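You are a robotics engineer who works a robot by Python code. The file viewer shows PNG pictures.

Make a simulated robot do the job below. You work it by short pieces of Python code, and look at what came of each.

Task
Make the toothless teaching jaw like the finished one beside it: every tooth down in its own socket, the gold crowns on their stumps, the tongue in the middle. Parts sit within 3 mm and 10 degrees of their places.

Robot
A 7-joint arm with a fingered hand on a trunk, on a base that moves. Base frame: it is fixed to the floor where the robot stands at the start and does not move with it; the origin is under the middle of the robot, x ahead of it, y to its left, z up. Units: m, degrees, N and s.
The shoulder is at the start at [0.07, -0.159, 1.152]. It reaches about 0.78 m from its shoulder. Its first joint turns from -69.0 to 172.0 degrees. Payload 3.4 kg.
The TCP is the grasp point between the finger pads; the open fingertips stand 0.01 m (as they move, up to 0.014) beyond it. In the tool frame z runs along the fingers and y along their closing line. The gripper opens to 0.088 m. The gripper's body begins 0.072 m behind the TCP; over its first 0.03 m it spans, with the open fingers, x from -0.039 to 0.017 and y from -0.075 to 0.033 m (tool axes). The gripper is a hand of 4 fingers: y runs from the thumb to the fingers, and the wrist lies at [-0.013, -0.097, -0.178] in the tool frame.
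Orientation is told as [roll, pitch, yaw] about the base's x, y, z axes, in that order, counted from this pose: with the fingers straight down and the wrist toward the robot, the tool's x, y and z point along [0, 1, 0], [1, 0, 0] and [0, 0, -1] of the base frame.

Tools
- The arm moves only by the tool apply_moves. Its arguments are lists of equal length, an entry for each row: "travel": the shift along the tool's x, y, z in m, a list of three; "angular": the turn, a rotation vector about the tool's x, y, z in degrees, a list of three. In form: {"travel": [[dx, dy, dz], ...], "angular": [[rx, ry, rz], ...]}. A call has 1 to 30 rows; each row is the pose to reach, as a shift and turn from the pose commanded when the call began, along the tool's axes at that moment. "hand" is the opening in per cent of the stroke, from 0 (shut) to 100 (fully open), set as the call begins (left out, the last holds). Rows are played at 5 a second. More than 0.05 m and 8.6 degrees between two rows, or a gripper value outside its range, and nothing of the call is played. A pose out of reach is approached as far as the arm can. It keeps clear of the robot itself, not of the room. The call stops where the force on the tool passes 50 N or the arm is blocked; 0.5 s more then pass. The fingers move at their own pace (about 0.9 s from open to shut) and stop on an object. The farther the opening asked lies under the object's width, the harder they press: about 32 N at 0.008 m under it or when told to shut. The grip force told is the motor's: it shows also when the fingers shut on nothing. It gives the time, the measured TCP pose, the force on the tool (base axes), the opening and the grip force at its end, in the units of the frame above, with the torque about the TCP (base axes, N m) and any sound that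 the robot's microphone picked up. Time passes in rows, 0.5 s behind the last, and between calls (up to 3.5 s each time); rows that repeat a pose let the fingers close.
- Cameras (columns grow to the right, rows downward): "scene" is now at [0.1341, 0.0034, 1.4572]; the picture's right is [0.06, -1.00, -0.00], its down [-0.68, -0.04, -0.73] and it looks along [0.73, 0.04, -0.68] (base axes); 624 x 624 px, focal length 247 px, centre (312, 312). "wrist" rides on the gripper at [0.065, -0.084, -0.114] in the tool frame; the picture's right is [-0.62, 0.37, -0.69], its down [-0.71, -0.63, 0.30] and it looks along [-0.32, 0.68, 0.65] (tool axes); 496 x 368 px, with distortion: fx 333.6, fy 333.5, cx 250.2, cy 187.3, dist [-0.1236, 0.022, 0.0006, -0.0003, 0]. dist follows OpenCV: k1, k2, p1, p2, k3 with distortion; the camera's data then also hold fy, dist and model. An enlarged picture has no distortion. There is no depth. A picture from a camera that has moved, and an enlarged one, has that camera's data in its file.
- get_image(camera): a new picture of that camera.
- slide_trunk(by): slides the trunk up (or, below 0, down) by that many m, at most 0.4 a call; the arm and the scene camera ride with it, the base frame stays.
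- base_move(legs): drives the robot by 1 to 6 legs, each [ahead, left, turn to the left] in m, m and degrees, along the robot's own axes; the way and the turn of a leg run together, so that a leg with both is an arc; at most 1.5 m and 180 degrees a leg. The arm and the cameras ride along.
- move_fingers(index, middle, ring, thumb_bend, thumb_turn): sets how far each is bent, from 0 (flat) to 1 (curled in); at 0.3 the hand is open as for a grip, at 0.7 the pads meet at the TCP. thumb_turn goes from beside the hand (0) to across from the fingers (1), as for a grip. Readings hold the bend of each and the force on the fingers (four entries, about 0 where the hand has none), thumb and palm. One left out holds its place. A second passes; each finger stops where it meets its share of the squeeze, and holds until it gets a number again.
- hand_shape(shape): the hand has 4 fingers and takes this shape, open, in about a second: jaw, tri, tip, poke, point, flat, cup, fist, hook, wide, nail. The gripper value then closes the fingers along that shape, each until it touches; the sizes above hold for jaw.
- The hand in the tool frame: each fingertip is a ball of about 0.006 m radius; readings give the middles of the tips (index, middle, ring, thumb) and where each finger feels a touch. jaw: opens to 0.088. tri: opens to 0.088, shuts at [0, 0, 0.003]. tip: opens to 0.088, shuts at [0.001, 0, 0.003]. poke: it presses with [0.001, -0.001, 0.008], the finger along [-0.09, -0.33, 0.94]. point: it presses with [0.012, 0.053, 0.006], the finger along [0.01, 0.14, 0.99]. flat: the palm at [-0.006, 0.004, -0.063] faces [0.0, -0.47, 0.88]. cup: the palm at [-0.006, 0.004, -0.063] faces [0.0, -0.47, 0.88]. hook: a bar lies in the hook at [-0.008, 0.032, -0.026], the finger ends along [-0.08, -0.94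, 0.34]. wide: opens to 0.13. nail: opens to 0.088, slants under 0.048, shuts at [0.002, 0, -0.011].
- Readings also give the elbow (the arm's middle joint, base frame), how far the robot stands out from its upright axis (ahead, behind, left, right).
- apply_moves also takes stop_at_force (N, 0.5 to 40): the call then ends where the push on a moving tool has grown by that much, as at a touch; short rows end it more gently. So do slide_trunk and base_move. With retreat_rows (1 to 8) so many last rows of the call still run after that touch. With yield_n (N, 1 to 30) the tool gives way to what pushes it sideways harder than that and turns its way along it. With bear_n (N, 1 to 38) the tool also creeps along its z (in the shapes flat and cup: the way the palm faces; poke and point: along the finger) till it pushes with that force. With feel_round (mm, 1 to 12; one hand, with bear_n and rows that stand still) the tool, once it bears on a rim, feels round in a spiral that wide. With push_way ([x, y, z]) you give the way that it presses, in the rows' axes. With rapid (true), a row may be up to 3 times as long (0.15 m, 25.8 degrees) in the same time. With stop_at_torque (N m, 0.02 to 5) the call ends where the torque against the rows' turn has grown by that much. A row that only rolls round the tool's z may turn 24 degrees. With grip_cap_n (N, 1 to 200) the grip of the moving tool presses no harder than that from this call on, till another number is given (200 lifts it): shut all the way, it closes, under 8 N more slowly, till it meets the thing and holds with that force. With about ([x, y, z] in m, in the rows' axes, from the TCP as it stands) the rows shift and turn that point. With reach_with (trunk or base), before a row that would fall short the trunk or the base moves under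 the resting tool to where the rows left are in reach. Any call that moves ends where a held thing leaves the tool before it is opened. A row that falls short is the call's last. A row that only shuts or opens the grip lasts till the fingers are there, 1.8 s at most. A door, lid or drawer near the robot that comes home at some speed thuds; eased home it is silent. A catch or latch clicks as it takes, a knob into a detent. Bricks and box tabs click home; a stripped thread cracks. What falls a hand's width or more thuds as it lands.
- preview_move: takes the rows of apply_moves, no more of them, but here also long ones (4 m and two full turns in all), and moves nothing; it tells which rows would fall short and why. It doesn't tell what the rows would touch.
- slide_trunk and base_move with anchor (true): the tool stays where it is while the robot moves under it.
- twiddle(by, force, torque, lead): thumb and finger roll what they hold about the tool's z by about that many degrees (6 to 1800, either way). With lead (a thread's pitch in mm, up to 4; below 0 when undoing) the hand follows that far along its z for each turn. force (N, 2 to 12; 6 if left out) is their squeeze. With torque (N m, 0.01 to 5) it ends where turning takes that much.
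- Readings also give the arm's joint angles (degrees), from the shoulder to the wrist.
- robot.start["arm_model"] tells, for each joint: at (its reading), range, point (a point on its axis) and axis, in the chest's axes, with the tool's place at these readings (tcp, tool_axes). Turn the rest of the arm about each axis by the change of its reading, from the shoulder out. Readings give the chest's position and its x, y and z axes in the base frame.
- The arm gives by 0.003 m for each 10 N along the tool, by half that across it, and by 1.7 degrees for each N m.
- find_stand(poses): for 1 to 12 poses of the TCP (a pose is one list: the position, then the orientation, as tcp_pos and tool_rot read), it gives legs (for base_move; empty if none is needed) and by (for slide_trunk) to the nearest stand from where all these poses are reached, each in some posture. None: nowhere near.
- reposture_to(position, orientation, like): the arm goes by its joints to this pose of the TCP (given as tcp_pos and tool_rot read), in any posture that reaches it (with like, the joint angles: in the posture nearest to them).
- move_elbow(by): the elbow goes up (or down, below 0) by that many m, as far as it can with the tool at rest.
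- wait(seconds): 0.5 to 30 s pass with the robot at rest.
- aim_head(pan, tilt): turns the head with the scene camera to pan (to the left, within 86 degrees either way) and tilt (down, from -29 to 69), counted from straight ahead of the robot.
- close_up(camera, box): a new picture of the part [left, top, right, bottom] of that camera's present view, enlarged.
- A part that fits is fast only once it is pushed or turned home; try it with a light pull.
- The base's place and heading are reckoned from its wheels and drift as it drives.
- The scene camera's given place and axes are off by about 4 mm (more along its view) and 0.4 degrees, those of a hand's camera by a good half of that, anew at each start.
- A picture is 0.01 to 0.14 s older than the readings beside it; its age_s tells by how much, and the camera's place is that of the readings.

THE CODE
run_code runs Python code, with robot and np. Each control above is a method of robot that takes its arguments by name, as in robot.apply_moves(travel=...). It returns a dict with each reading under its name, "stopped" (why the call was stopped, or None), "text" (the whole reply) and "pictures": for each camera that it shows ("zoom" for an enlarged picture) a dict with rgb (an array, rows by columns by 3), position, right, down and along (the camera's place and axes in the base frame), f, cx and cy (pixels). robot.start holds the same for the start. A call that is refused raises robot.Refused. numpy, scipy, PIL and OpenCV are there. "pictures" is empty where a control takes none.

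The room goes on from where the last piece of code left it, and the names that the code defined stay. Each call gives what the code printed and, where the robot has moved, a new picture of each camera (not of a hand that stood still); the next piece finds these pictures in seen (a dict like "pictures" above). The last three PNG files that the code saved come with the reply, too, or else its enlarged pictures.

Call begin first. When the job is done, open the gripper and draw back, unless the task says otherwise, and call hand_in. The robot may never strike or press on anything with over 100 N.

Request:
begin()

```text
The code runs in /workdir/runs/start0.
t: 0.0
tcp_pos: [0.5348, -0.1249, 1.2346]
tool_rot: [0.1, -0.1, 0.1]
wrist_force: [0.2, -0.4, -0.2]
moment: [0.01, 0.02, 0.01]
grip_width: 0.0875
grip_force: 0.0
shape: jaw
bend: [0.3, 0.3, 0.3, 0.3, 0.97]
finger forces: [0.0, 0.0, 0.0, 0.0, 0.0, 0.0]
fingertips: [[0.0046, 0.0483, 0.002], [-0.0096, 0.0507, 0.0036], [-0.0235, 0.0498, -0.0001], [0.0002, -0.0502, 0.0013]]
joint angles: [169.3, 7.8, 11.9, 88.2, -19.4, -46.9, 15.9]
elbow: [0.1481, -0.1883, 1.4197]
trunk travel left (down, up): [-0.775, 0.065]
robot x, y, heading: [0.0018, 0.0006, -0.3]
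stands out: [0.599, 0.225, 0.221, 0.249]
chest position: [0.0002, -0.001, 1.152]
chest axes: [[1.0, 0.0, -0.0004], [0.0, 1.0, 0.0009], [0.0004, -0.0009, 1.0]]
head pan, tilt: [3.2, 43.2]
at 0 s; pictures: scene, wrist
```

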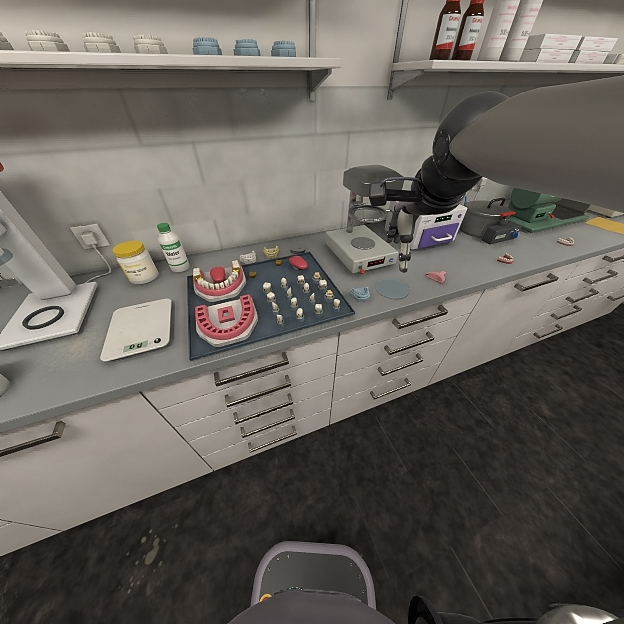

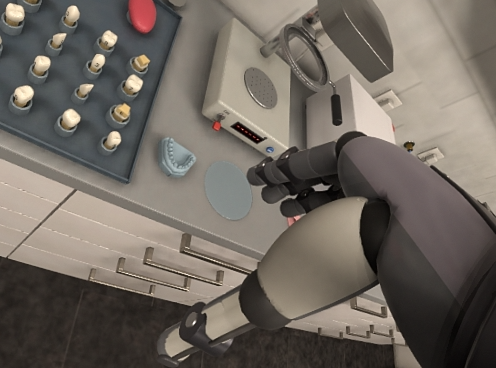

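```python
print(robot.start.keys())
for k,v in robot.start.items():
    if k!='pictures': print(k, v)
for c,p in robot.start['pictures'].items():
    print(c,{k:v for k,v in p.items() if k!='rgb'})
r=robot.close_up(camera='scene',box=[180,230,370,380])
print(r['text'])
r=robot.close_up(camera='scene',box=[180,255,280,355])
r=robot.close_up(camera='scene',box=[250,240,350,340])
```

```text
dict_keys(['stopped', 'text', 't', 'tcp_pos', 'tool_rot', 'wrist_force', 'moment', 'grip_width', 'grip_force', 'shape', 'bend', 'finger forces', 'fingertips', 'joint angles', 'elbow', 'trunk travel left (down, up)', 'robot x, y, heading', 'stands out', 'chest position', 'chest axes', 'head pan, tilt', 'pictures', 'arm_model'])
stopped None
text t: 0.0
tcp_pos: [0.5348, -0.1249, 1.2346]
tool_rot: [0.1, -0.1, 0.1]
wrist_force: [0.2, -0.4, -0.2]
moment: [0.01, 0.02, 0.01]
grip_width: 0.0875
grip_force: 0.0
shape: jaw
bend: [0.3, 0.3, 0.3, 0.3, 0.97]
finger forces: [0.0, 0.0, 0.0, 0.0, 0.0, 0.0]
fingertips: [[0.0046, 0.0483, 0.002], [-0.0096, 0.0507, 0.0036], [-0.0235, 0.0498, -0.0001], [0.0002, -0.0502, 0.0013]]
joint angles: [169.3, 7.8, 11.9, 88.2, -19.4, -46.9, 15.9]
elbow: [0.1481, -0.1883, 1.4197]
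trunk travel left (down, up): [-0.775, 0.065]
robot x, y, heading: [0.0018, 0.0006, -0.3]
stands out: [0.599, 0.225, 0.221, 0.249]
chest position: [0.0002, -0.001, 1.152]
chest axes: [[1.0, 0.0, -0.0004], [0.0, 1.0, 0.0009], [0.0004, -0.0009, 1.0]]
head pan, tilt: [3.2, 43.2]
t 0.0
tcp_pos [0.5348, -0.1249, 1.2346]
tool_rot [0.1, -0.1, 0.1]
wrist_force [0.2, -0.4, -0.2]
moment [0.01, 0.02, 0.01]
grip_width 0.0875
grip_force 0.0
shape jaw
bend [0.3, 0.3, 0.3, 0.3, 0.97]
finger forces [0.0, 0.0, 0.0, 0.0, 0.0, 0.0]
fingertips [[0.0046, 0.0483, 0.002], [-0.0096, 0.0507, 0.0036], [-0.0235, 0.0498, -0.0001], [0.0002, -0.0502, 0.0013]]
joint angles [169.3, 7.8, 11.9, 88.2, -19.4, -46.9, 15.9]
elbow [0.1481, -0.1883, 1.4197]
trunk travel left (down, up) [-0.775, 0.065]
robot x, y, heading [0.0018, 0.0006, -0.3]
stands out [0.599, 0.225, 0.221, 0.249]
chest position [0.0002, -0.001, 1.152]
chest axes [[1.0, 0.0, -0.0004], [0.0, 1.0, 0.0009], [0.0004, -0.0009, 1.0]]
head pan, tilt [3.2, 43.2]
arm_model {'at': [169.35, 7.82, 11.93, 88.21, -19.38, -46.93, 15.94], 'range': [[-66.0, 170.0], [-23.0, 147.0], [-147.0, 147.0], [2.0, 144.0], [-164.0, 164.0], [-115.0, 115.0], [-172.0, 172.0]], 'point': [[0.0695, -0.0911, 0.0004], [0.0695, -0.1578, 0.0004], [0.0849, -0.1691, 0.0822], [0.1483, -0.1898, 0.2685], [0.2436, -0.1751, 0.2849], [0.4368, -0.1352, 0.2606], [0.4699, -0.1353, 0.2167]], 'axis': [[0.0, -1.0, 0.0009], [0.9828, -0.0002, -0.1845], [0.1828, -0.1352, 0.9738], [-0.1787, 0.9694, 0.1681], [0.972, 0.2004, -0.1225], [0.2191, -0.9615, 0.166], [0.6021, -0.0006, -0.7984]], 'slides': [False, False, False, False, False, False, False], 'tcp': [0.5337, -0.1228, 0.0828], 'tool_axes': [[0.0001, 1.0, -0.0007], [1.0, -0.0001, 0.0004], [0.0004, -0.0007, -1.0]]}
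scene {'position': array([0.1341, 0.0034, 1.4572]), 'right': array([ 5.570e-02, -9.984e-01, -9.000e-04]), 'down': array([-0.6833, -0.0375, -0.7292]), 'along': array([ 0.728 ,  0.0412, -0.6843]), 'f': 247.2, 'cx': 312.0, 'cy': 312.0, 'age_s': 0.085}
wrist {'position': array([ 0.4499, -0.0603,  1.3495]), 'right': array([ 0.3678, -0.6207,  0.6925]), 'down': array([-0.63  , -0.7141, -0.3055]), 'along': array([ 0.684 , -0.3239, -0.6536]), 'f': 333.6, 'cx': 250.2, 'cy': 187.3, 'fy': 333.5, 'dist': array([-0.1236,  0.022 ,  0.0006, -0.0003,  0.    ]), 'model': 'radial', 'age_s': 0.101}
3.28 times; it has an f, cx and cy of its own
at 0 s; pictures: 002_zoom.png, 003_zoom.png, 004_zoom.png
```

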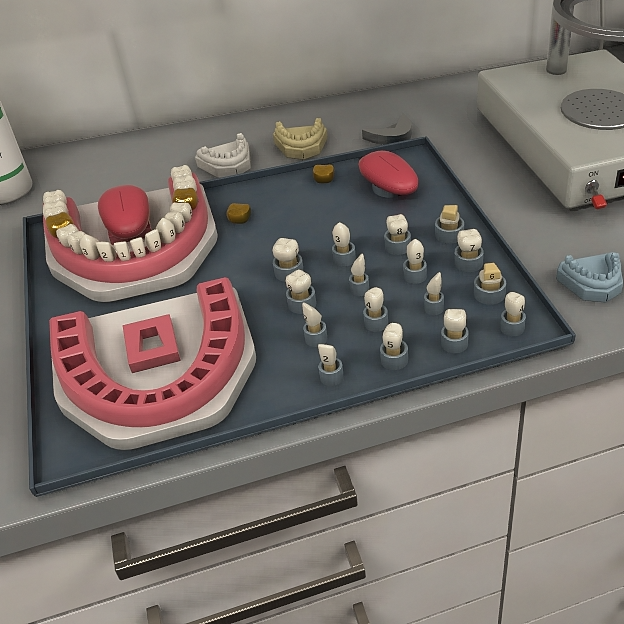

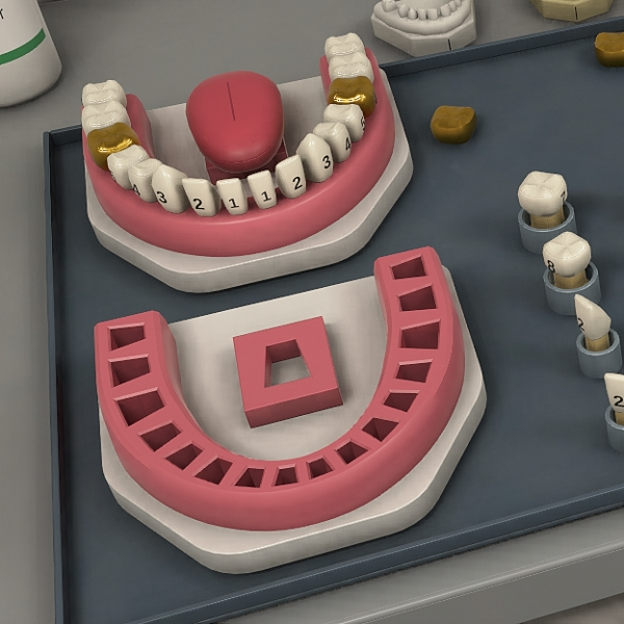

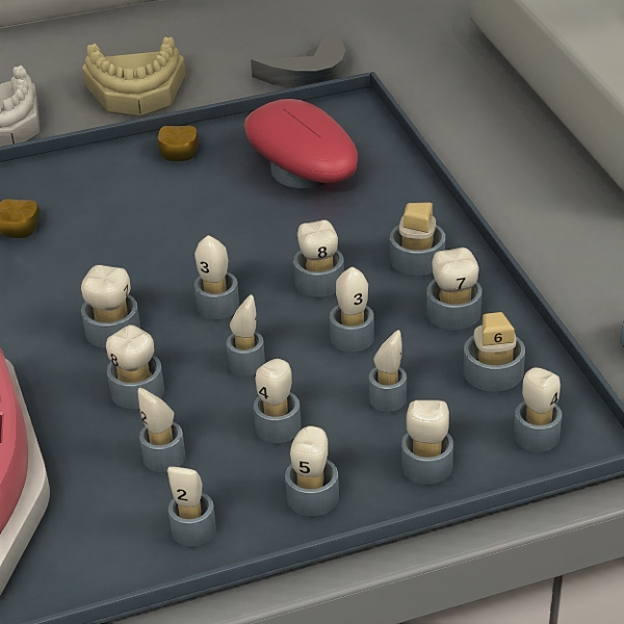

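```python
import cv2, pickle, os
from PIL import Image, ImageDraw
from scipy.spatial.transform import Rotation as Rot
np.set_printoptions(precision=4,suppress=True,linewidth=160)
def ray(p,u,v):
    x=(u-p['cx'])/p['f']; y=(v-p['cy'])/p.get('fy',p['f'])
    if 'dist' in p and p['dist'] is not None and np.any(p['dist']):
        K=np.array([[p['f'],0,p['cx']],[0,p['fy'],p['cy']],[0,0,1.]])
        x,y=cv2.undistortPointsIter(np.array([[[u,v]]],float),K,np.array(p['dist']),None,None,(3,50,1e-9))[0,0]
    d=np.array(p['right'])*x+np.array(p['down'])*y+np.array(p['along'])
    return np.array(p['position']),d/np.linalg.norm(d)
def onz(p,u,v,z):
    o,d=ray(p,u,v); return o+d*(z-o[2])/d[2]
def proj(p,X):
    X=np.atleast_2d(X)-p['position']
    c=np.stack([X@p['right'],X@p['down'],X@p['along']],1)
    x=c[:,0]/c[:,2]; y=c[:,1]/c[:,2]
    if 'dist' in p and p['dist'] is not None and np.any(p['dist']):
        k1,k2,p1,p2,k3=p['dist']; r2=x*x+y*y; s=1+k1*r2+k2*r2**2+k3*r2**3
        x,y=x*s+2*p1*x*y+p2*(r2+2*x*x), y*s+p1*(r2+2*y*y)+2*p2*x*y
    return np.stack([p['f']*x+p['cx'],p.get('fy',p['f'])*y+p['cy']],1)
def tri(obs):
    A=np.zeros((3,3));b=np.zeros(3);R=[]
    for p,u,v in obs:
        o,d=ray(p,u,v);M=np.eye(3)-np.outer(d,d);A+=M;b+=M@o;R.append((o,M))
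    X=np.linalg.solve(A,b)
    return X,[float(np.linalg.norm(M@(X-o))) for o,M in R]
S=robot.start['pictures']['scene'];W=robot.start['pictures']['wrist']
print(tri([(S,360,293),(W,177,157)]))
print(tri([(S,298,262),(W,142,14)]))
print(tri([(S,392,288.5),(W,228,189)]))
print(tri([(S,354.5,314),(W,129,183)]))
for uv in [(0,425),(140,384),(340,325),(600,250),(190,360),(354.5,314),(188,277),(310,252),(225,325),(218,283),(300,298)]:
    print(uv,onz(S,*uv,0.9))
```

```text
(array([ 0.8226, -0.1279,  0.9102]), [0.0009310785076339675, 0.0009310785076340678])
(array([0.9811, 0.1047, 0.9275]), [0.0033289481781376457, 0.0033289481781373963])
(array([ 0.8785, -0.2497,  0.892 ]), [0.0024505755477055246, 0.002450575547705538])
(array([ 0.7281, -0.1028,  0.897 ]), [0.00011578279301806866, 0.00011578279301799416])
(0, 425) [0.3234 0.7073 0.9   ]
(140, 384) [0.4389 0.4542 0.9   ]
(340, 325) [ 0.6725 -0.0535  0.9   ]
(600, 250) [ 1.2034 -1.2304  0.9   ]
(190, 360) [0.5174 0.3589 0.9   ]
(354.5, 314) [ 0.725  -0.1021  0.9   ]
(188, 277) [0.8988 0.5287 0.9   ]
(310, 252) [1.1154 0.0675 0.9   ]
(225, 325) [0.6528 0.3047 0.9   ]
(218, 283) [0.8669 0.3994 0.9   ]
(300, 298) [0.7962 0.0829 0.9   ]
at 0 s; pictures: none, as the robot has not moved
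```

```python
AM=robot.start['arm_model']
q0=np.array(AM['at']);PT=np.array(AM['point']);AX=np.array(AM['axis']);AX/=np.linalg.norm(AX,axis=1)[:,None];RG=np.array(AM['range'])
TCP0=np.array(AM['tcp']);RT0=np.array(AM['tool_axes']).T
R0=np.array([[0,1,0],[1,0,0],[0,0,-1.]]).T
def rpy2R(rpy): return Rot.from_euler('xyz',rpy,degrees=True).as_matrix()@R0
def R2rpy(R): return Rot.from_matrix(R@R0.T).as_euler('xyz',degrees=True)
def rodr(a,t):
    K=np.array([[0,-a[2],a[1]],[a[2],0,-a[0]],[-a[1],a[0],0]]);return np.eye(3)+np.sin(t)*K+(1-np.cos(t))*K@K
def fk(q,full=False):
    R=np.eye(3);t=np.zeros(3);ps=[];axs=[]
    for i in range(7):
        ps.append(R@PT[i]+t);axs.append(R@AX[i])
        Ri=rodr(AX[i],np.radians(q[i]-q0[i]));ti=PT[i]-Ri@PT[i]
        t=R@ti+t;R=R@Ri
    if full: return R@TCP0+t,R@RT0,np.array(ps),np.array(axs)
    return R@TCP0+t,R@RT0
def ik(p,R,qi,it=80,m=3):
    q=np.array(qi,float)
    for k in range(it):
        x,Rr,ps,axs=fk(q,True)
        e=np.r_[p-x,0.3*Rot.from_matrix(R@Rr.T).as_rotvec()]
        if np.linalg.norm(e)<3e-4: return q,True
        J=np.r_[np.cross(axs,x-ps).T,0.3*axs.T]
        free=np.ones(7,bool)
        for _ in range(3):
            Jf=J*free
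            dq=np.degrees(Jf.T@np.linalg.solve(Jf@Jf.T+1e-4*np.eye(6),e))
            bad=((q<=RG[:,0]+m+1e-6)&(dq<0))|((q>=RG[:,1]-m-1e-6)&(dq>0))
            if not bad.any(): break
            free&=~bad
        dq*=min(1,20/np.abs(dq).max())
        q=np.clip(q+dq,RG[:,0]+m,RG[:,1]-m)
    return q,False
print(fk(np.zeros(7),True))
rng=np.random.default_rng(0)
import time;t0=time.time()
for ch in [1.152,1.21]:
  for (x,y) in [(0.45,0.05),(0.5,-0.2),(0.5,0.15),(0.7,-0.1)]:
    s=''
    for yaw in range(-180,180,30):
        ok=False
        for k in range(6):
            qi=np.array([30,40,0,90,0,0,0.])+rng.normal(size=7)*np.array([40,30,40,20,70,50,80])
            qi=np.clip(qi,RG[:,0]+3,RG[:,1]-3)
            q,ok=ik(np.array([x,y,0.94-ch]),rpy2R([0,0,yaw]),qi,40)
            if ok and fk(q,True)[2][3][2]+ch>1.0: break
            ok=False
        s+=f' {yaw}:'+('Y' if ok else '-')
    print(ch,x,y,s)
print(time.time()-t0)
```

```text
(array([ 0.04  , -0.1459, -0.7719]), array([[ 0.    ,  0.7989, -0.6014],
       [ 1.    , -0.0006, -0.0007],
       [-0.0009, -0.6014, -0.7989]]), array([[ 0.0695, -0.0911,  0.0004],
       [ 0.0695, -0.1578,  0.0005],
       [ 0.0695, -0.1578, -0.0835],
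       [ 0.041 , -0.1581, -0.2793],
       [ 0.0695, -0.1582, -0.3729],
       [ 0.0696, -0.1583, -0.5716],
       [ 0.0696, -0.1584, -0.6266]]), array([[ 0.    , -1.    ,  0.0009],
       [-1.    , -0.    , -0.0003],
       [ 0.0003, -0.0009, -1.    ],
       [ 0.0001,  1.    , -0.0009],
       [ 0.0004, -0.0009, -1.    ],
       [-0.0001, -1.    ,  0.001 ],
       [ 0.0004, -0.0009, -1.    ]]))
1.152 0.45 0.05  -180:Y -150:Y -120:Y -90:Y -60:Y -30:Y 0:Y 30:Y 60:Y 90:Y 120:Y 150:Y
1.152 0.5 -0.2  -180:Y -150:Y -120:Y -90:Y -60:Y -30:Y 0:Y 30:Y 60:Y 90:Y 120:Y 150:Y
1.152 0.5 0.15  -180:- -150:- -120:- -90:- -60:Y -30:Y 0:Y 30:Y 60:Y 90:Y 120:Y 150:-
1.152 0.7 -0.1  -180:- -150:- -120:- -90:- -60:- -30:Y 0:Y 30:Y 60:- 90:- 120:- 150:-
1.21 0.45 0.05  -180:Y -150:Y -120:Y -90:Y -60:Y -30:Y 0:Y 30:Y 60:Y 90:Y 120:Y 150:Y
1.21 0.5 -0.2  -180:Y -150:Y -120:Y -90:Y -60:Y -30:Y 0:Y 30:Y 60:Y 90:Y 120:Y 150:Y
1.21 0.5 0.15  -180:- -150:- -120:- -90:- -60:Y -30:Y 0:Y 30:Y 60:Y 90:Y 120:Y 150:-
1.21 0.7 -0.1  -180:- -150:- -120:- -90:- -60:- -30:Y 0:Y 30:Y 60:- 90:- 120:- 150:-
2.228271722793579
at 0 s; pictures: none, as the robot has not moved
```

```python
r=robot.base_move(legs=[[0,0,24.7],[0.26,-0.05,0]])
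print(r['text'])
r=robot.aim_head(pan=-12,tilt=55)
print(r['text'])
```

```text
t: 3.6
tcp_pos: [0.794, 0.1785, 1.2345]
tool_rot: [0.1, 0.1, 25.0]
wrist_force: [0.1, 0.2, 0.2]
moment: [0.01, -0.02, 0.02]
grip_width: 0.0875
grip_force: 0.2
shape: jaw
bend: [0.3, 0.3, 0.3, 0.3, 0.97]
finger forces: [0.0, 0.0, 0.1, 0.0, 0.0, 0.0]
fingertips: [[0.0046, 0.0483, 0.002], [-0.0096, 0.0507, 0.0036], [-0.0235, 0.0498, -0.0001], [0.0002, -0.0502, 0.0013]]
joint angles: [169.3, 7.8, 12.0, 88.1, -19.3, -47.0, 15.9]
elbow: [0.4704, -0.0422, 1.4196]
trunk travel left (down, up): [-0.775, 0.065]
robot x, y, heading: [0.2528, 0.0625, 25.1]
stands out: [0.6, 0.258, 0.265, 0.258]
chest position: [0.2563, 0.0656, 1.1521]
chest axes: [[0.9057, 0.4239, -0.0011], [-0.4239, 0.9057, 0.001], [0.0014, -0.0005, 1.0]]
head pan, tilt: [3.2, 43.2]
t: 4.7
tcp_pos: [0.7932, 0.1789, 1.2343]
tool_rot: [0.1, 0.0, 25.0]
wrist_force: [0.5, 0.1, -0.4]
moment: [-0.04, 0.01, -0.01]
grip_width: 0.0875
grip_force: 0.0
shape: jaw
bend: [0.3, 0.3, 0.3, 0.3, 0.97]
finger forces: [0.0, 0.0, 0.1, 0.0, 0.1, 0.1]
fingertips: [[0.0046, 0.0483, 0.002], [-0.0096, 0.0507, 0.0036], [-0.0235, 0.0498, -0.0001], [0.0002, -0.0502, 0.0013]]
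joint angles: [169.3, 7.8, 12.0, 88.1, -19.3, -47.0, 15.9]
elbow: [0.4704, -0.0422, 1.4196]
trunk travel left (down, up): [-0.775, 0.065]
robot x, y, heading: [0.253, 0.0625, 25.1]
stands out: [0.599, 0.258, 0.265, 0.258]
chest position: [0.2558, 0.0646, 1.1512]
chest axes: [[0.9057, 0.4238, -0.0004], [-0.4238, 0.9057, 0.0009], [0.0007, -0.0006, 1.0]]
head pan, tilt: [-11.9, 55.0]
at 5 s; pictures: scene, wrist
```

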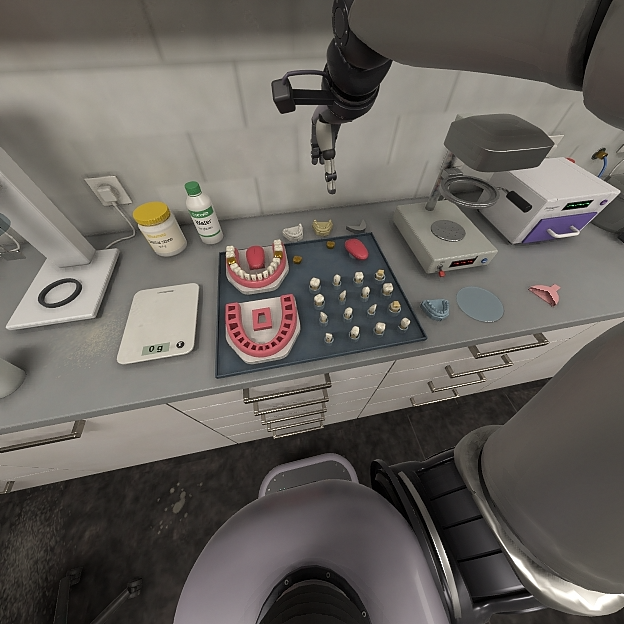

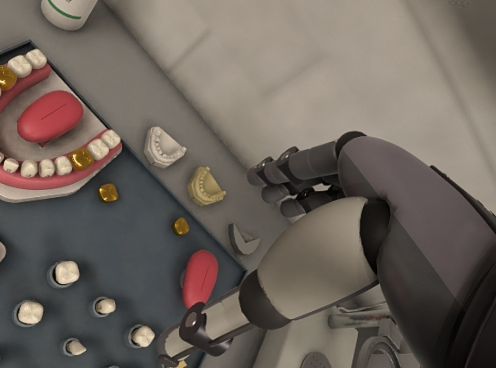

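```python
HD=25.0
RW=Rot.from_euler('z',HD,degrees=True).as_matrix();OW=np.array([0.253,0.0625,0])
def b2w(p): return RW.T@(np.array(p)-OW)
def w2b(p): return RW@np.array(p)+OW
def camw(p):
    q=dict(p);q['position']=b2w(p['position'])
    for k in('right','down','along'): q[k]=RW.T@np.array(p[k])
    return q
PICS={}
last=[r]
def zoom(cam,box,name=None):
    z=camw(robot.close_up(camera=cam,box=[float(b) for b in box])['pictures']['zoom'])
    if name: PICS[name]=z
    return z
def save(img,name):
    Image.fromarray(np.ascontiguousarray(img)).save(name+'.png')
S1=camw(seen['scene']);W1=camw(seen['wrist'])
print({k:v for k,v in S1.items() if k!='rgb'})
z1=zoom('scene',[210,270,314,374],'jaw0');z2=zoom('scene',[305,255,417,367],'teeth0');z3=zoom('scene',[210,215,314,319],'ref0')
```

```text
{'position': array([ 0.125 , -0.0152,  1.4409]), 'right': array([-0.2055, -0.9786, -0.0008]), 'down': array([-0.8021,  0.1689, -0.5728]), 'along': array([ 0.5607, -0.1171, -0.8197]), 'f': 247.2, 'cx': 312.0, 'cy': 312.0, 'age_s': 0.081}
at 5 s; pictures: 008_zoom.png, 009_zoom.png, 010_zoom.png
```

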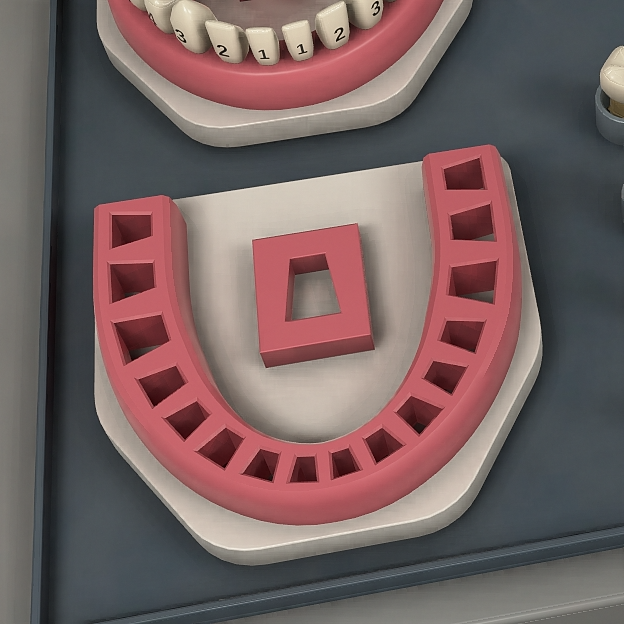

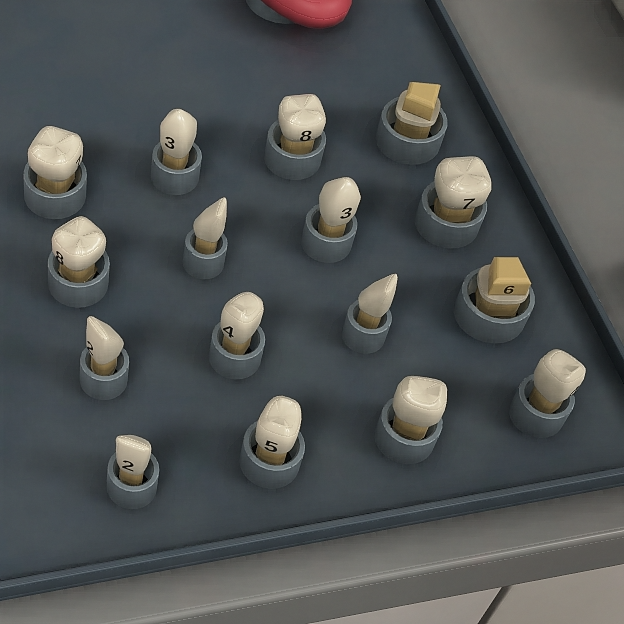

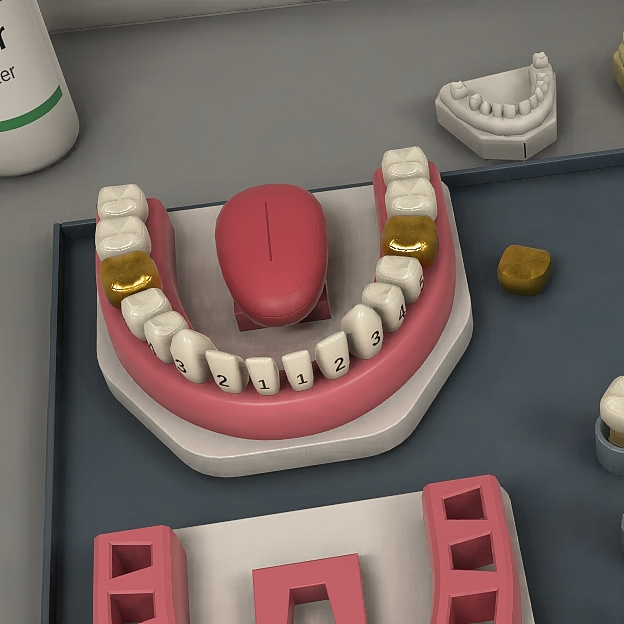

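```python
def upd(r):
    last[0]=r; return r
def pose(r=None):
    r=r or last[0]
    return b2w(r['tcp_pos']), RW.T@rpy2R(r['tool_rot'])
def Ry(yaw,pitch=0,roll=0): return rpy2R([roll,pitch,yaw])
def st(r=None):
    r=r or last[0];p,R=pose(r)
    print('t',r['t'],'p',p,'rpy',R2rpy(R).round(1),'F',(RW.T@np.array(r['wrist_force'])).round(1),'w',r['grip_width'],'gf',r['grip_force'],'q',r['joint angles'],'stop',r['stopped'], *[f'{k}={v}' for k,v in r.items() if 'sound' in k or 'heard' in k])
def rows_to(wps,ds=0.04,da=8.0,frm=None):
    p0,Rr0=frm or pose();T=[];A=[];pc,Rc=p0,Rr0
    for wp in wps:
        p,R=wp[0],wp[1];p=np.array(p,float);d=wp[2] if len(wp)>2 else ds
        rv=Rot.from_matrix(Rc.T@R).as_rotvec()
        n=max(1,int(np.ceil(np.linalg.norm(p-pc)/d)),int(np.ceil(np.degrees(np.linalg.norm(rv))/da)))
        for i in range(1,n+1):
            pi=pc+(p-pc)*i/n;Ri=Rc@Rot.from_rotvec(rv*i/n).as_matrix()
            T.append((Rr0.T@(pi-p0)).tolist());A.append(np.degrees(Rot.from_matrix(Rr0.T@Ri).as_rotvec()).tolist())
        pc,Rc=p,R
    return T,A
def prev(p,R):
    T,A=rows_to([(p,R)],0.15,25)
    return robot.preview_move(travel=T,angular=A)['text']
def goto(p,R=None,ds=0.04,da=8.0,hold=0,**kw):
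    if R is None: R=pose()[1]
    for k in range(4):
        T,A=rows_to([(p,R)],ds,da)
        if len(T)+hold<=30:
            T+= [T[-1]]*hold;A+=[A[-1]]*hold
            return upd(robot.apply_moves(travel=T,angular=A,**kw))
        r=upd(robot.apply_moves(travel=T[:25],angular=A[:25],**kw))
        if r['stopped']: return r
r=upd(robot.hand_shape(shape='tip'));print(r['text'])
print(prev([0.42,-0.05,1.06],Ry(0)))
```

```text
t: 5.6
tcp_pos: [0.7932, 0.1789, 1.2343]
tool_rot: [0.1, 0.0, 25.0]
wrist_force: [0.3, -0.3, -0.2]
moment: [0.0, 0.02, -0.01]
grip_width: 0.0829
grip_force: 0.0
shape: tip
bend: [0.31, 0.9, 0.92, 0.33, 0.97]
finger forces: [0.1, 0.0, 0.0, 0.1, 0.0, 0.0]
fingertips: [[-0.0001, 0.0488, 0.0019], [-0.0077, -0.0031, -0.036], [-0.0208, -0.0064, -0.0421], [0.0002, -0.0502, 0.0013]]
joint angles: [169.3, 7.8, 12.0, 88.1, -19.3, -47.0, 15.9]
elbow: [0.4704, -0.0422, 1.4196]
trunk travel left (down, up): [-0.775, 0.065]
robot x, y, heading: [0.253, 0.0625, 25.1]
stands out: [0.592, 0.258, 0.265, 0.258]
chest position: [0.2558, 0.0646, 1.1512]
chest axes: [[0.9057, 0.4238, -0.0004], [-0.4238, 0.9057, 0.0009], [0.0007, -0.0006, 1.0]]
head pan, tilt: [-11.9, 55.0]
every row is in reach
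fingertips at the last pose, as now bent (base frame): [[0.698, 0.215, 1.058], [0.654, 0.186, 1.096], [0.657, 0.173, 1.102], [0.608, 0.174, 1.059]]
at 6 s; pictures: scene, wrist
```

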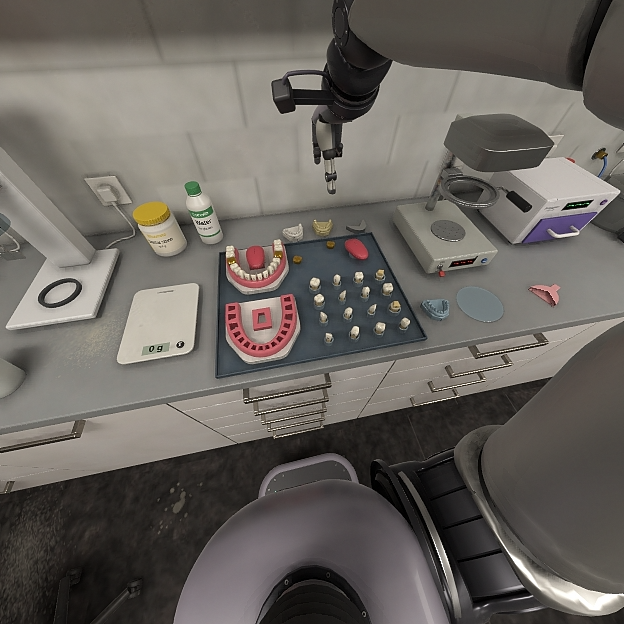

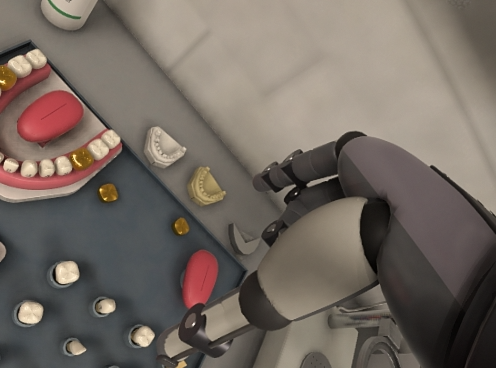

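```python
r=goto([0.42,-0.05,1.06],Ry(0));st();print(r['elbow'],r['chest position'])
```

```text
t 8.2 p [ 0.4194 -0.0492  1.0612] rpy [ 0.1  0.1 -0. ] F [-1.1 -0.4  0.7] w 0.0829 gf 0.1 q [167.2, 18.6, 31.2, 133.0, -82.4, -35.2, 89.7] stop None
[0.4942, -0.082, 1.4104] [0.2556, 0.0646, 1.1515]
at 8 s; pictures: scene, wrist
```

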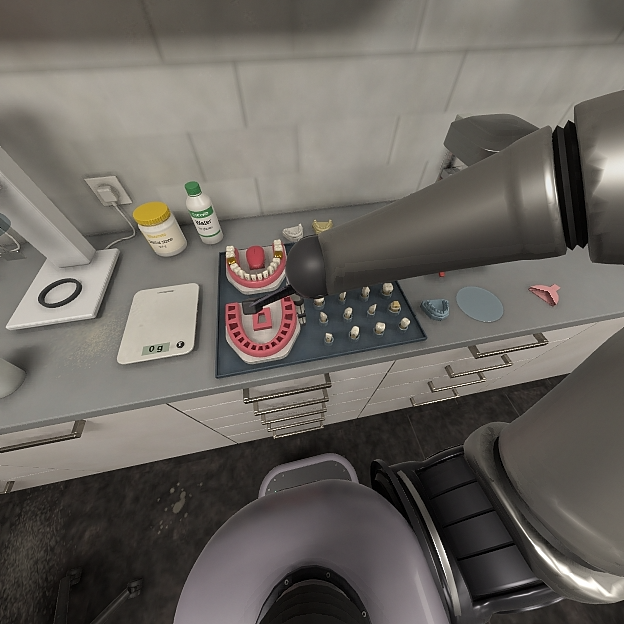

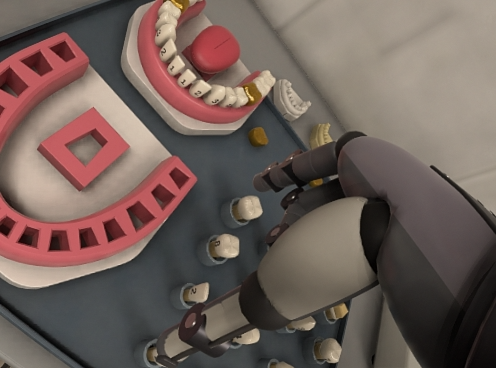

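```python
import datetime
t0=time.time()
z=zoom('wrist',[0,20,248,204]);print(time.time()-t0,z['rgb'].shape,{k:v for k,v in z.items() if k!='rgb'})
z=zoom('wrist',[180,180,280,280]);print(time.time()-t0,z['rgb'].shape,{k:v for k,v in z.items() if k!='rgb'})
print({k:v for k,v in camw(seen['wrist']).items() if k!='rgb'})
print(os.listdir('.'))
```

```text
0.5611767768859863 (369, 496, 3) {'position': array([0.3351, 0.0147, 1.1751]), 'right': array([ 0.3707, -0.6205,  0.6911]), 'down': array([-0.6293, -0.715 , -0.3044]), 'along': array([ 0.683 , -0.322 , -0.6555]), 'f': 598.5, 'cx': 499.9, 'cy': 335.7, 'age_s': 0.074}
1.0239951610565186 (369, 496, 3) {'position': array([0.3351, 0.0147, 1.1751]), 'right': array([ 0.3707, -0.6205,  0.6911]), 'down': array([-0.6293, -0.715 , -0.3044]), 'along': array([ 0.683 , -0.322 , -0.6555]), 'f': 1213.4, 'cx': 322.6, 'cy': 26.5, 'age_s': 0.074}
{'position': array([0.3351, 0.0147, 1.1751]), 'right': array([ 0.3707, -0.6205,  0.6911]), 'down': array([-0.6293, -0.715 , -0.3044]), 'along': array([ 0.683 , -0.322 , -0.6555]), 'f': 333.6, 'cx': 250.2, 'cy': 187.3, 'fy': 333.5, 'dist': array([-0.1236,  0.022 ,  0.0006, -0.0003,  0.    ]), 'model': 'radial', 'age_s': 0.074}
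['now.json', '.link', '.new', '.mark', '.shown', 'printed.txt', 'pics']
at 8 s; pictures: 016_zoom.png, 017_zoom.png
```

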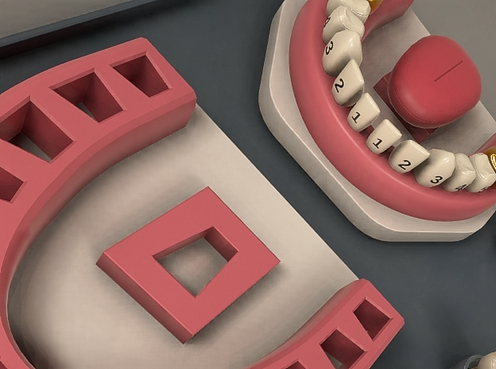

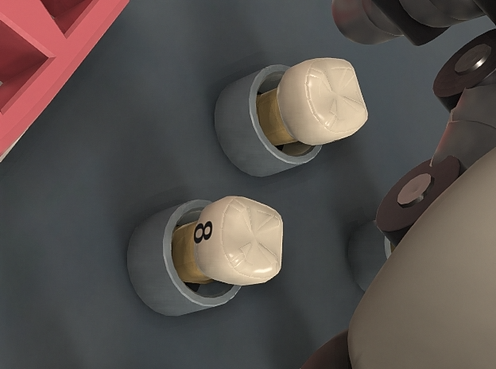

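```python
z=zoom('wrist',[0,20,248,204]);J=PICS['jaw0']
for a,b in [((252,239),(209,186)),((357,223),(280,261)),((371,331),(191,338)),((260,352),(96,264)),((110,214),(147,55)),((151,211),(170,88)),((481,157),(388,320))]:
    print(tri([(J,*a),(z,*b)]))
def sample(pics,X):
    sh=X.shape[:-1];X=X.reshape(-1,3);out=np.zeros((len(X),3),np.float32);best=np.zeros(len(X))
    for p in pics:
        uv=proj(p,X);h,w=p['rgb'].shape[:2]
        m=np.minimum(np.minimum(uv[:,0],w-1-uv[:,0]),np.minimum(uv[:,1],h-1-uv[:,1]))
        m[(X-p['position'])@p['along']<=0.01]=-1
        sc=np.where(m>0,p['f']*10+m,0)
        mp=(uv+OFF).reshape(*sh,2).astype(np.float32)
        im=cv2.remap(p['rgb'],mp[...,0],mp[...,1],cv2.INTER_CUBIC,borderMode=cv2.BORDER_REPLICATE).reshape(-1,3)
        k=sc>best;out[k]=im[k];best[k]=sc[k]
    return out.reshape(*sh,3).astype(np.uint8)
OFF=0.0
def ortho(pics,z,cx,cy,hx,hy,res):
    # up = +x, left = +y
    xs=cx+hx-np.arange(int(round(2*hx/res))+1)*res; ys=cy+hy-np.arange(int(round(2*hy/res))+1)*res
    X=np.stack(np.broadcast_arrays(xs[:,None],ys[None,:],z),-1).astype(float)
    return sample(pics,X)
def tiles(cam,X,zf=3,pad=6):
    # zoom tiles that cover the world points X
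    base=cur(cam);uv=proj(base,X);h,w=base['rgb'].shape[:2]
    l,t=np.maximum(uv.min(0)-pad,0);r_,b=np.minimum(uv.max(0)+pad,[w,h])
    tw,th=w/zf,h/zf;nx=int(np.ceil((r_-l)/(tw*0.94)));ny=int(np.ceil((b-t)/(th*0.94)));out=[]
    for i in range(nx):
        for j in range(ny):
            x0=np.clip(l+(r_-l)*(i+.5)/nx-tw/2,0,w-tw);y0=np.clip(t+(b-t)*(j+.5)/ny-th/2,0,h-th)
            out.append(zoom(cam,[x0,y0,x0+tw,y0+th]))
    return out
def cur(cam): return camw(robot.get_image(camera=cam)['pictures'][cam])
save(ortho([J],0.93,0.44,0.055,0.11,0.12,0.0003),'a')
save(ortho([PICS['teeth0']],0.93,0.49,-0.2,0.14,0.15,0.0004),'b')
```

```text
(array([0.5346, 0.0631, 0.8997]), [0.0009218443307469261, 0.0009218443307469872])
(array([0.4938, 0.0136, 0.9538]), [0.0001382520759177581, 0.00013825207591762088])
(array([0.444 , 0.014 , 0.9493]), [0.000284823592786794, 0.0002848235927868021])
(array([0.4381, 0.0539, 0.9562]), [0.002372531262731512, 0.002372531262731531])
(array([0.5498, 0.1218, 0.9154]), [0.00019815873804150135, 0.00019815873804162007])
(array([0.5403, 0.1022, 0.9236]), [0.0007967606064702541, 0.0007967606064702165])
(array([ 0.5257, -0.0416,  0.9417]), [0.0009158279105042527, 0.0009158279105041244])
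at 8 s; pictures: a.png, b.png
```

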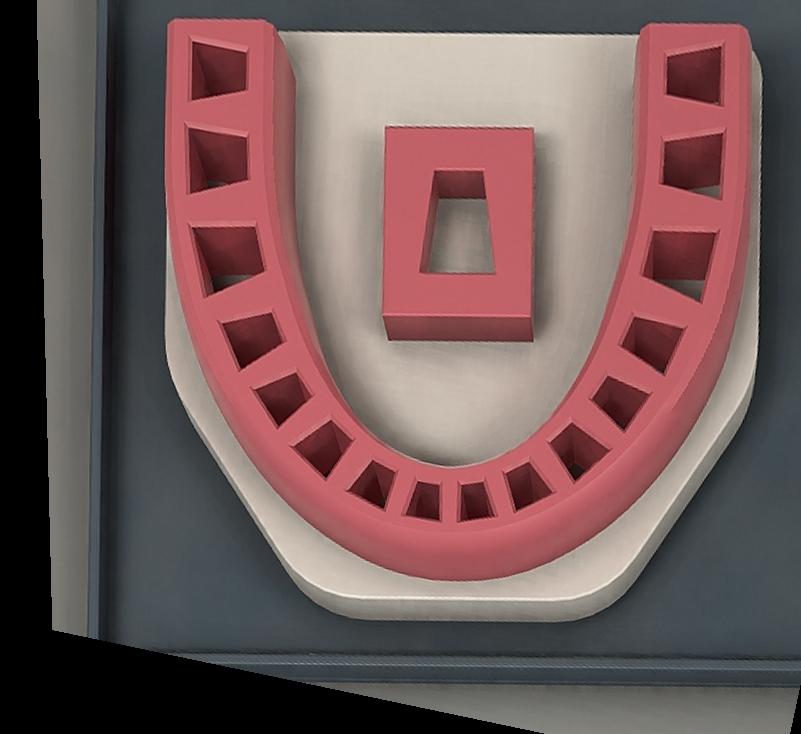

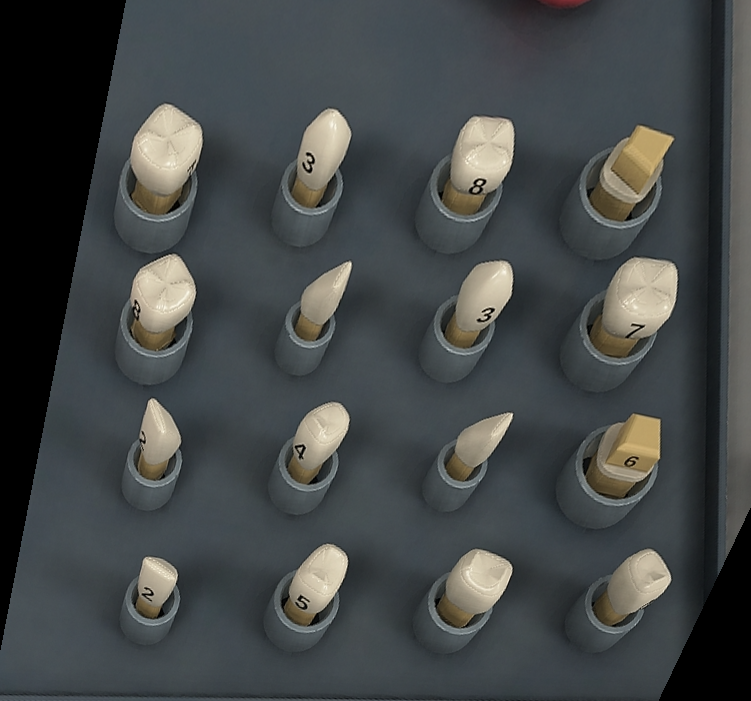

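```python
def vpose(X,yaw,off=(0.06,0.061,0.10),pitch=0,roll=0):
    R=Ry(yaw,pitch,roll);return np.array(X)-R@np.array(off),R
JC=np.array([0.465,0.058,0.93])
def prevpath(wps):
    T,A=rows_to(wps,0.15,25)
    return robot.preview_move(travel=T,angular=A)['text'].split('\nfingertips')[0]
print(prevpath([vpose(JC,y) for y in [0,30,60,90,120,150,180]]))
print(prevpath([vpose(JC,y) for y in [0,-30,-60,-90,-120,-150]]))
for y in [-90,-60,0,60,120,180]: print(y,vpose(JC,y)[0])
```

```text
would fall short: row 11, 12, 13 (row 11: the arm is stretched; short by 0.022 m and 16.0 degrees; no clear posture reaches the last pose from here; it does with the base 0.071 m ahead and 0.071 to the left; it does with the tool turned by [28.0, -10.0, 0.0] degrees about the base axes; with reach_with the robot looks for a place from which the rows are in reach)
would fall short: row 8, 9, 10, 11 (row 8: the arm would meet the robot's body; short by 0.006 m and 4.0 degrees; no clear posture reaches the last pose from here; it does with the base 0.1 m ahead and 0.0 to the left; it does with the tool turned by [25.0, -17.0, 0.0] degrees about the base axes; with reach_with the robot looks for a place from which the rows are in reach)
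-90 [0.405 0.119 1.03 ]
-60 [0.3825 0.0808 1.03  ]
0 [ 0.404 -0.002  1.03 ]
60 [ 0.4865 -0.0248  1.03  ]
120 [0.5475 0.0352 1.03  ]
180 [0.526 0.118 1.03 ]
at 8 s; pictures: scene, wrist
```

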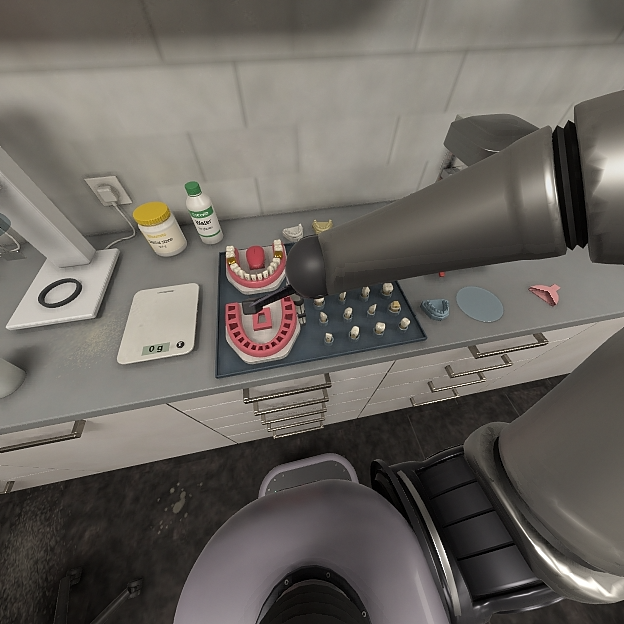

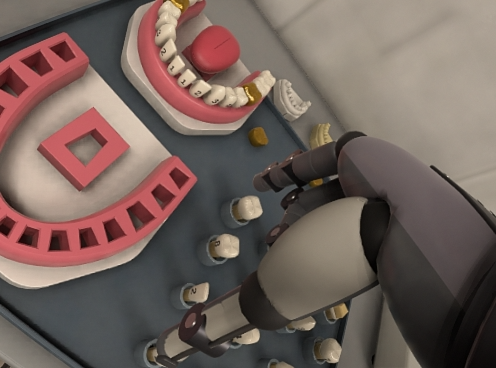

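```python
SV={}
JB=np.array([[x,y,0.93] for x in (0.385,0.545) for y in (-0.03,0.145)])
def survey(name,p,R,X,zf=3):
    r=goto(p,R,hold=2);st()
    pp,RR=pose()
    SV[name]=dict(p=pp,R=RR,q=r['joint angles'],full=cur('wrist'),pics=tiles('wrist',X,zf),r={k:v for k,v in r.items() if k!='pictures'})
    return SV[name]
ims=[]
for y in [0,45,90,130]:
    s=survey(f'j{y}',*vpose(JC,y),JB)
    ims.append(ortho(s['pics'],0.93,0.465,0.058,0.09,0.1,0.0003))
save(np.vstack([np.hstack(ims[:2]),np.hstack(ims[2:])]),'a')
```

```text
t 9.1 p [ 0.4031 -0.0022  1.0284] rpy [0.1 0.  0.1] F [-0.2 -0.2 -0.2] w 0.0829 gf 0.0 q [155.9, 15.8, 43.0, 133.2, -93.1, -44.0, 106.8] stop None
t 11.9 p [ 0.4636 -0.0276  1.0296] rpy [-0.2 -0.2 44.8] F [ 0.5 -0.1  0.5] w 0.0829 gf 0.0 q [141.9, 38.0, 40.8, 119.4, -74.0, -28.5, 22.7] stop None
t 13.7 p [ 0.5249 -0.003   1.0312] rpy [ 0.4 -0.2 90.1] F [0.9 0.1 0.5] w 0.0829 gf 0.0 q [110.4, 32.5, 69.8, 81.2, -41.9, -60.1, -54.7] stop None
t 15.4 p [0.5516 0.0511 1.0279] rpy [ -0.1   0.2 130.4] F [ 0.9  0.2 -0.5] w 0.0829 gf 0.0 q [99.0, -1.8, 76.9, 25.7, -37.9, -99.8, -99.5] stop None
at 15 s; pictures: scene, wrist, a.png
```

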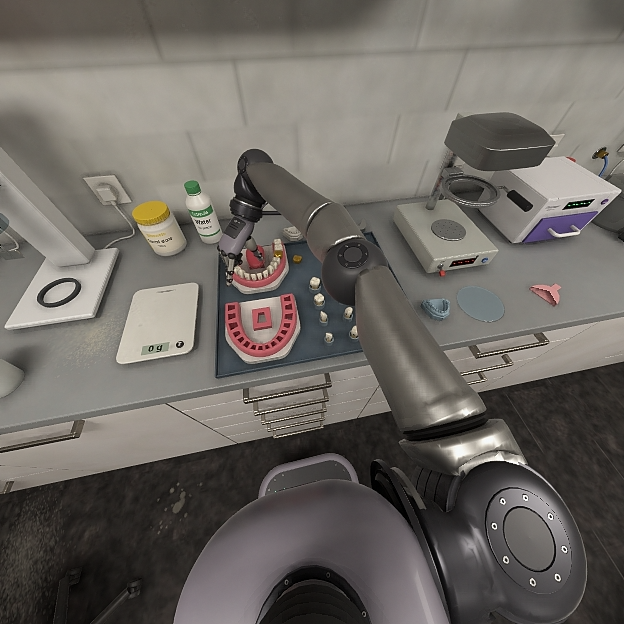

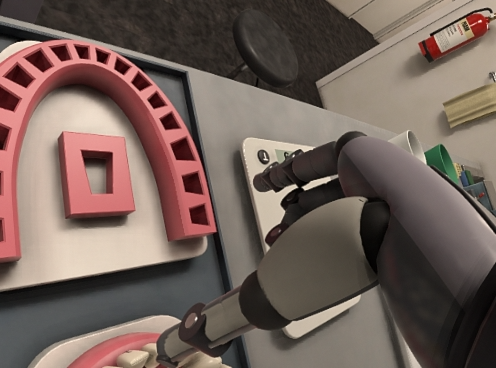

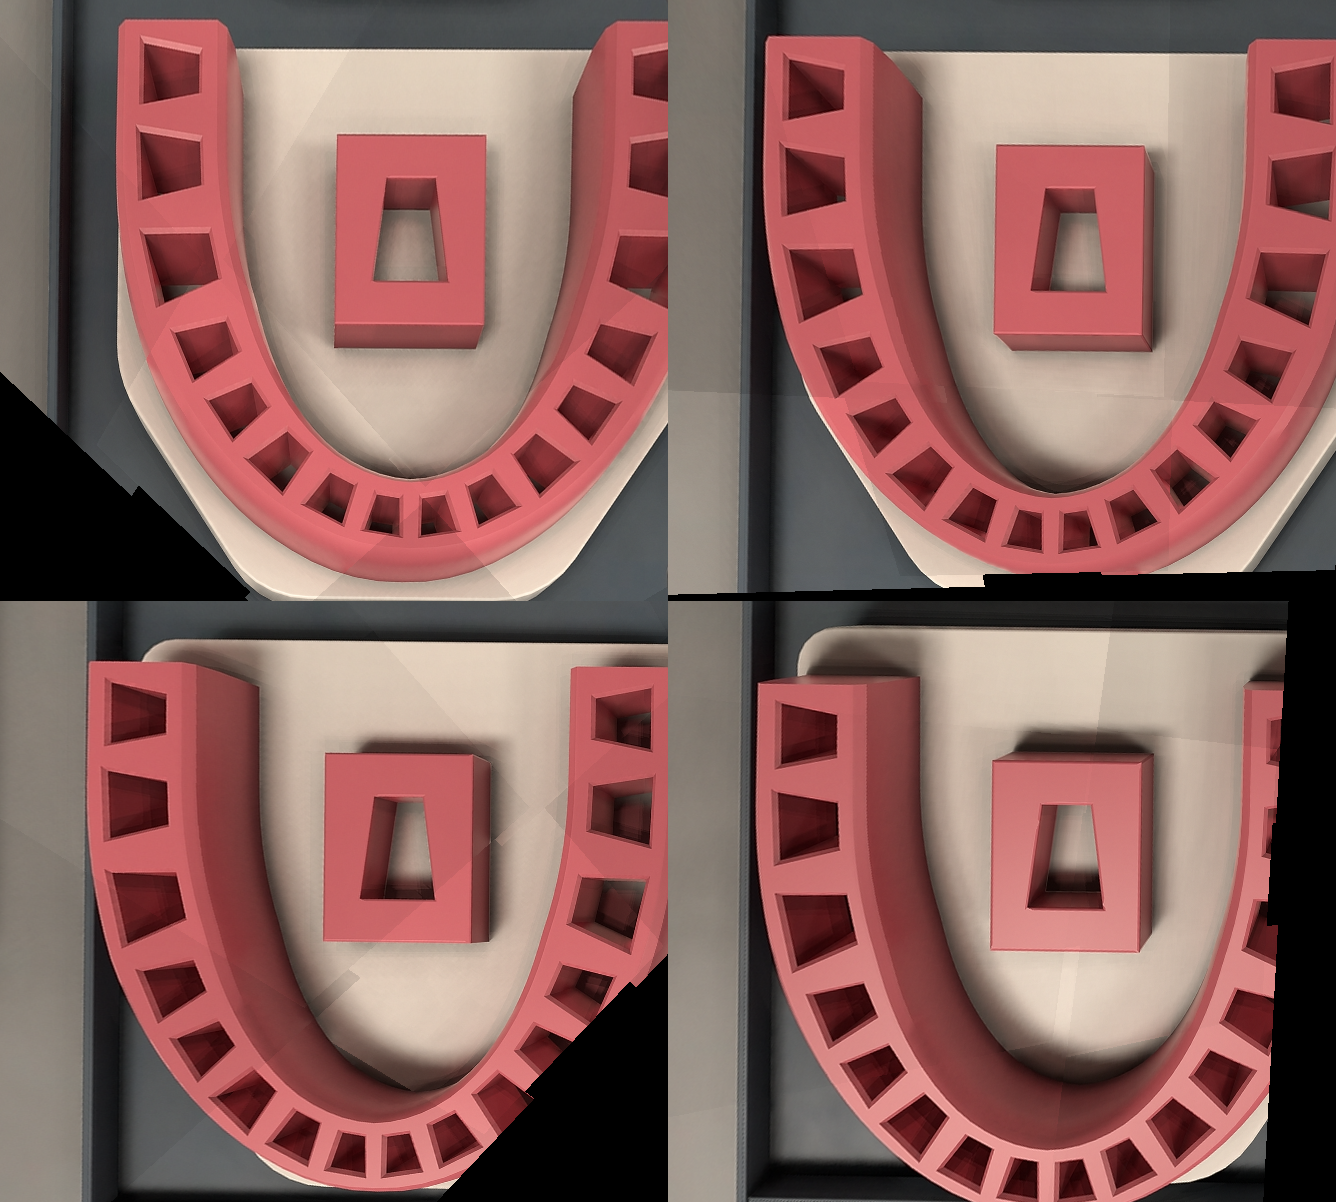

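```python
def tri_o(obs):
    A=np.zeros((3,3));b=np.zeros(3);L=[]
    for o,X in obs:
        d=np.array(X)-o;d/=np.linalg.norm(d);M=np.eye(3)-np.outer(d,d);A+=M;b+=M@o;L.append((o,M))
    X=np.linalg.solve(A,b);return X,np.array([np.linalg.norm(M@(X-o)) for o,M in L])*1000
def o2w(u,v): return np.array([0.555-v*0.0003,0.158-u*0.0003,0.93])
cams=[SV[f'j{y}']['pics'][0]['position'] for y in (0,45,90,130)]
for pts in [[(124,20),(100,37),(90,61),(90,83)],[(337,135),(329,145),(325,153),(325,160)],[(484,324),(474,334),(473,341),(472,350)],[(374,281),(363,291),(360,298),(360,306)],[(141,37),(116,57),(105,78),(107,99)]]:
    print(tri_o([(c,o2w(*p)) for c,p in zip(cams,pts)]))
JC=np.array([0.465,0.036,0.935])
JB=np.array([[x,y,0.94] for x in (0.39,0.548) for y in (-0.052,0.124)])
for y in [100,65,20,-20,-55,-85]:
    s=survey(f'k{y}',*vpose(JC,y,(0.045,0.07,0.11)),JB)
```

```text
(array([0.5317, 0.1167, 0.9452]), array([0.7722, 0.8409, 0.7587, 1.0131]))
(array([0.5082, 0.057 , 0.9358]), array([0.8334, 0.7012, 0.4804, 0.4404]))
(array([0.453 , 0.0141, 0.9359]), array([0.933 , 0.7826, 0.748 , 0.3547]))
(array([0.4656, 0.0466, 0.936 ]), array([0.8057, 0.8738, 0.3708, 0.5453]))
(array([0.527 , 0.1123, 0.945 ]), array([1.0741, 1.2903, 0.4844, 0.9864]))
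t 16.9 p [ 0.5202 -0.0269  1.0466] rpy [ 0.4  0.3 99.9] F [ 0.3 -0.   0.4] w 0.0829 gf 0.2 q [109.1, 33.5, 73.8, 77.2, -40.6, -70.8, -64.5] stop None
t 18.4 p [ 0.4756 -0.0438  1.0467] rpy [ 0.1 -0.6 64.9] F [-0.4  0.3 -0.7] w 0.0829 gf 0.1 q [126.1, 48.6, 59.3, 109.0, -58.0, -44.6, -17.7] stop None
t 20.3 p [ 0.4162 -0.0298  1.042 ] rpy [-0.3 -0.3 19.7] F [ 0.9 -0.1 -0.1] w 0.0829 gf 0.0 q [150.7, 36.8, 43.1, 134.1, -97.2, -42.7, 75.4] stop None
t 22.5 p [0.3826 0.015  1.0466] rpy [ -0.5   0.2 -19.9] F [ 0.5 -0.7 -0.1] w 0.0829 gf 0.1 q [152.8, 11.7, 54.7, 128.5, -80.0, -63.1, 120.0] stop None
t 24.4 p [0.3871 0.0687 1.0441] rpy [ -0.2   0.  -54.7] F [-0.4  0.4 -0.5] w 0.0829 gf 0.0 q [147.7, -8.1, 57.2, 104.9, -57.6, -79.8, 139.1] stop None
t 26.2 p [0.4166 0.0992 1.0449] rpy [  0.1   0.3 -85.1] F [-0.6  0.1  0.5] w 0.0829 gf 0.0 q [132.8, -16.4, 57.3, 77.3, -50.1, -99.7, 155.3] stop None
at 26 s; pictures: scene, wrist, 110_zoom.png, 111_zoom.png, 112_zoom.png
```

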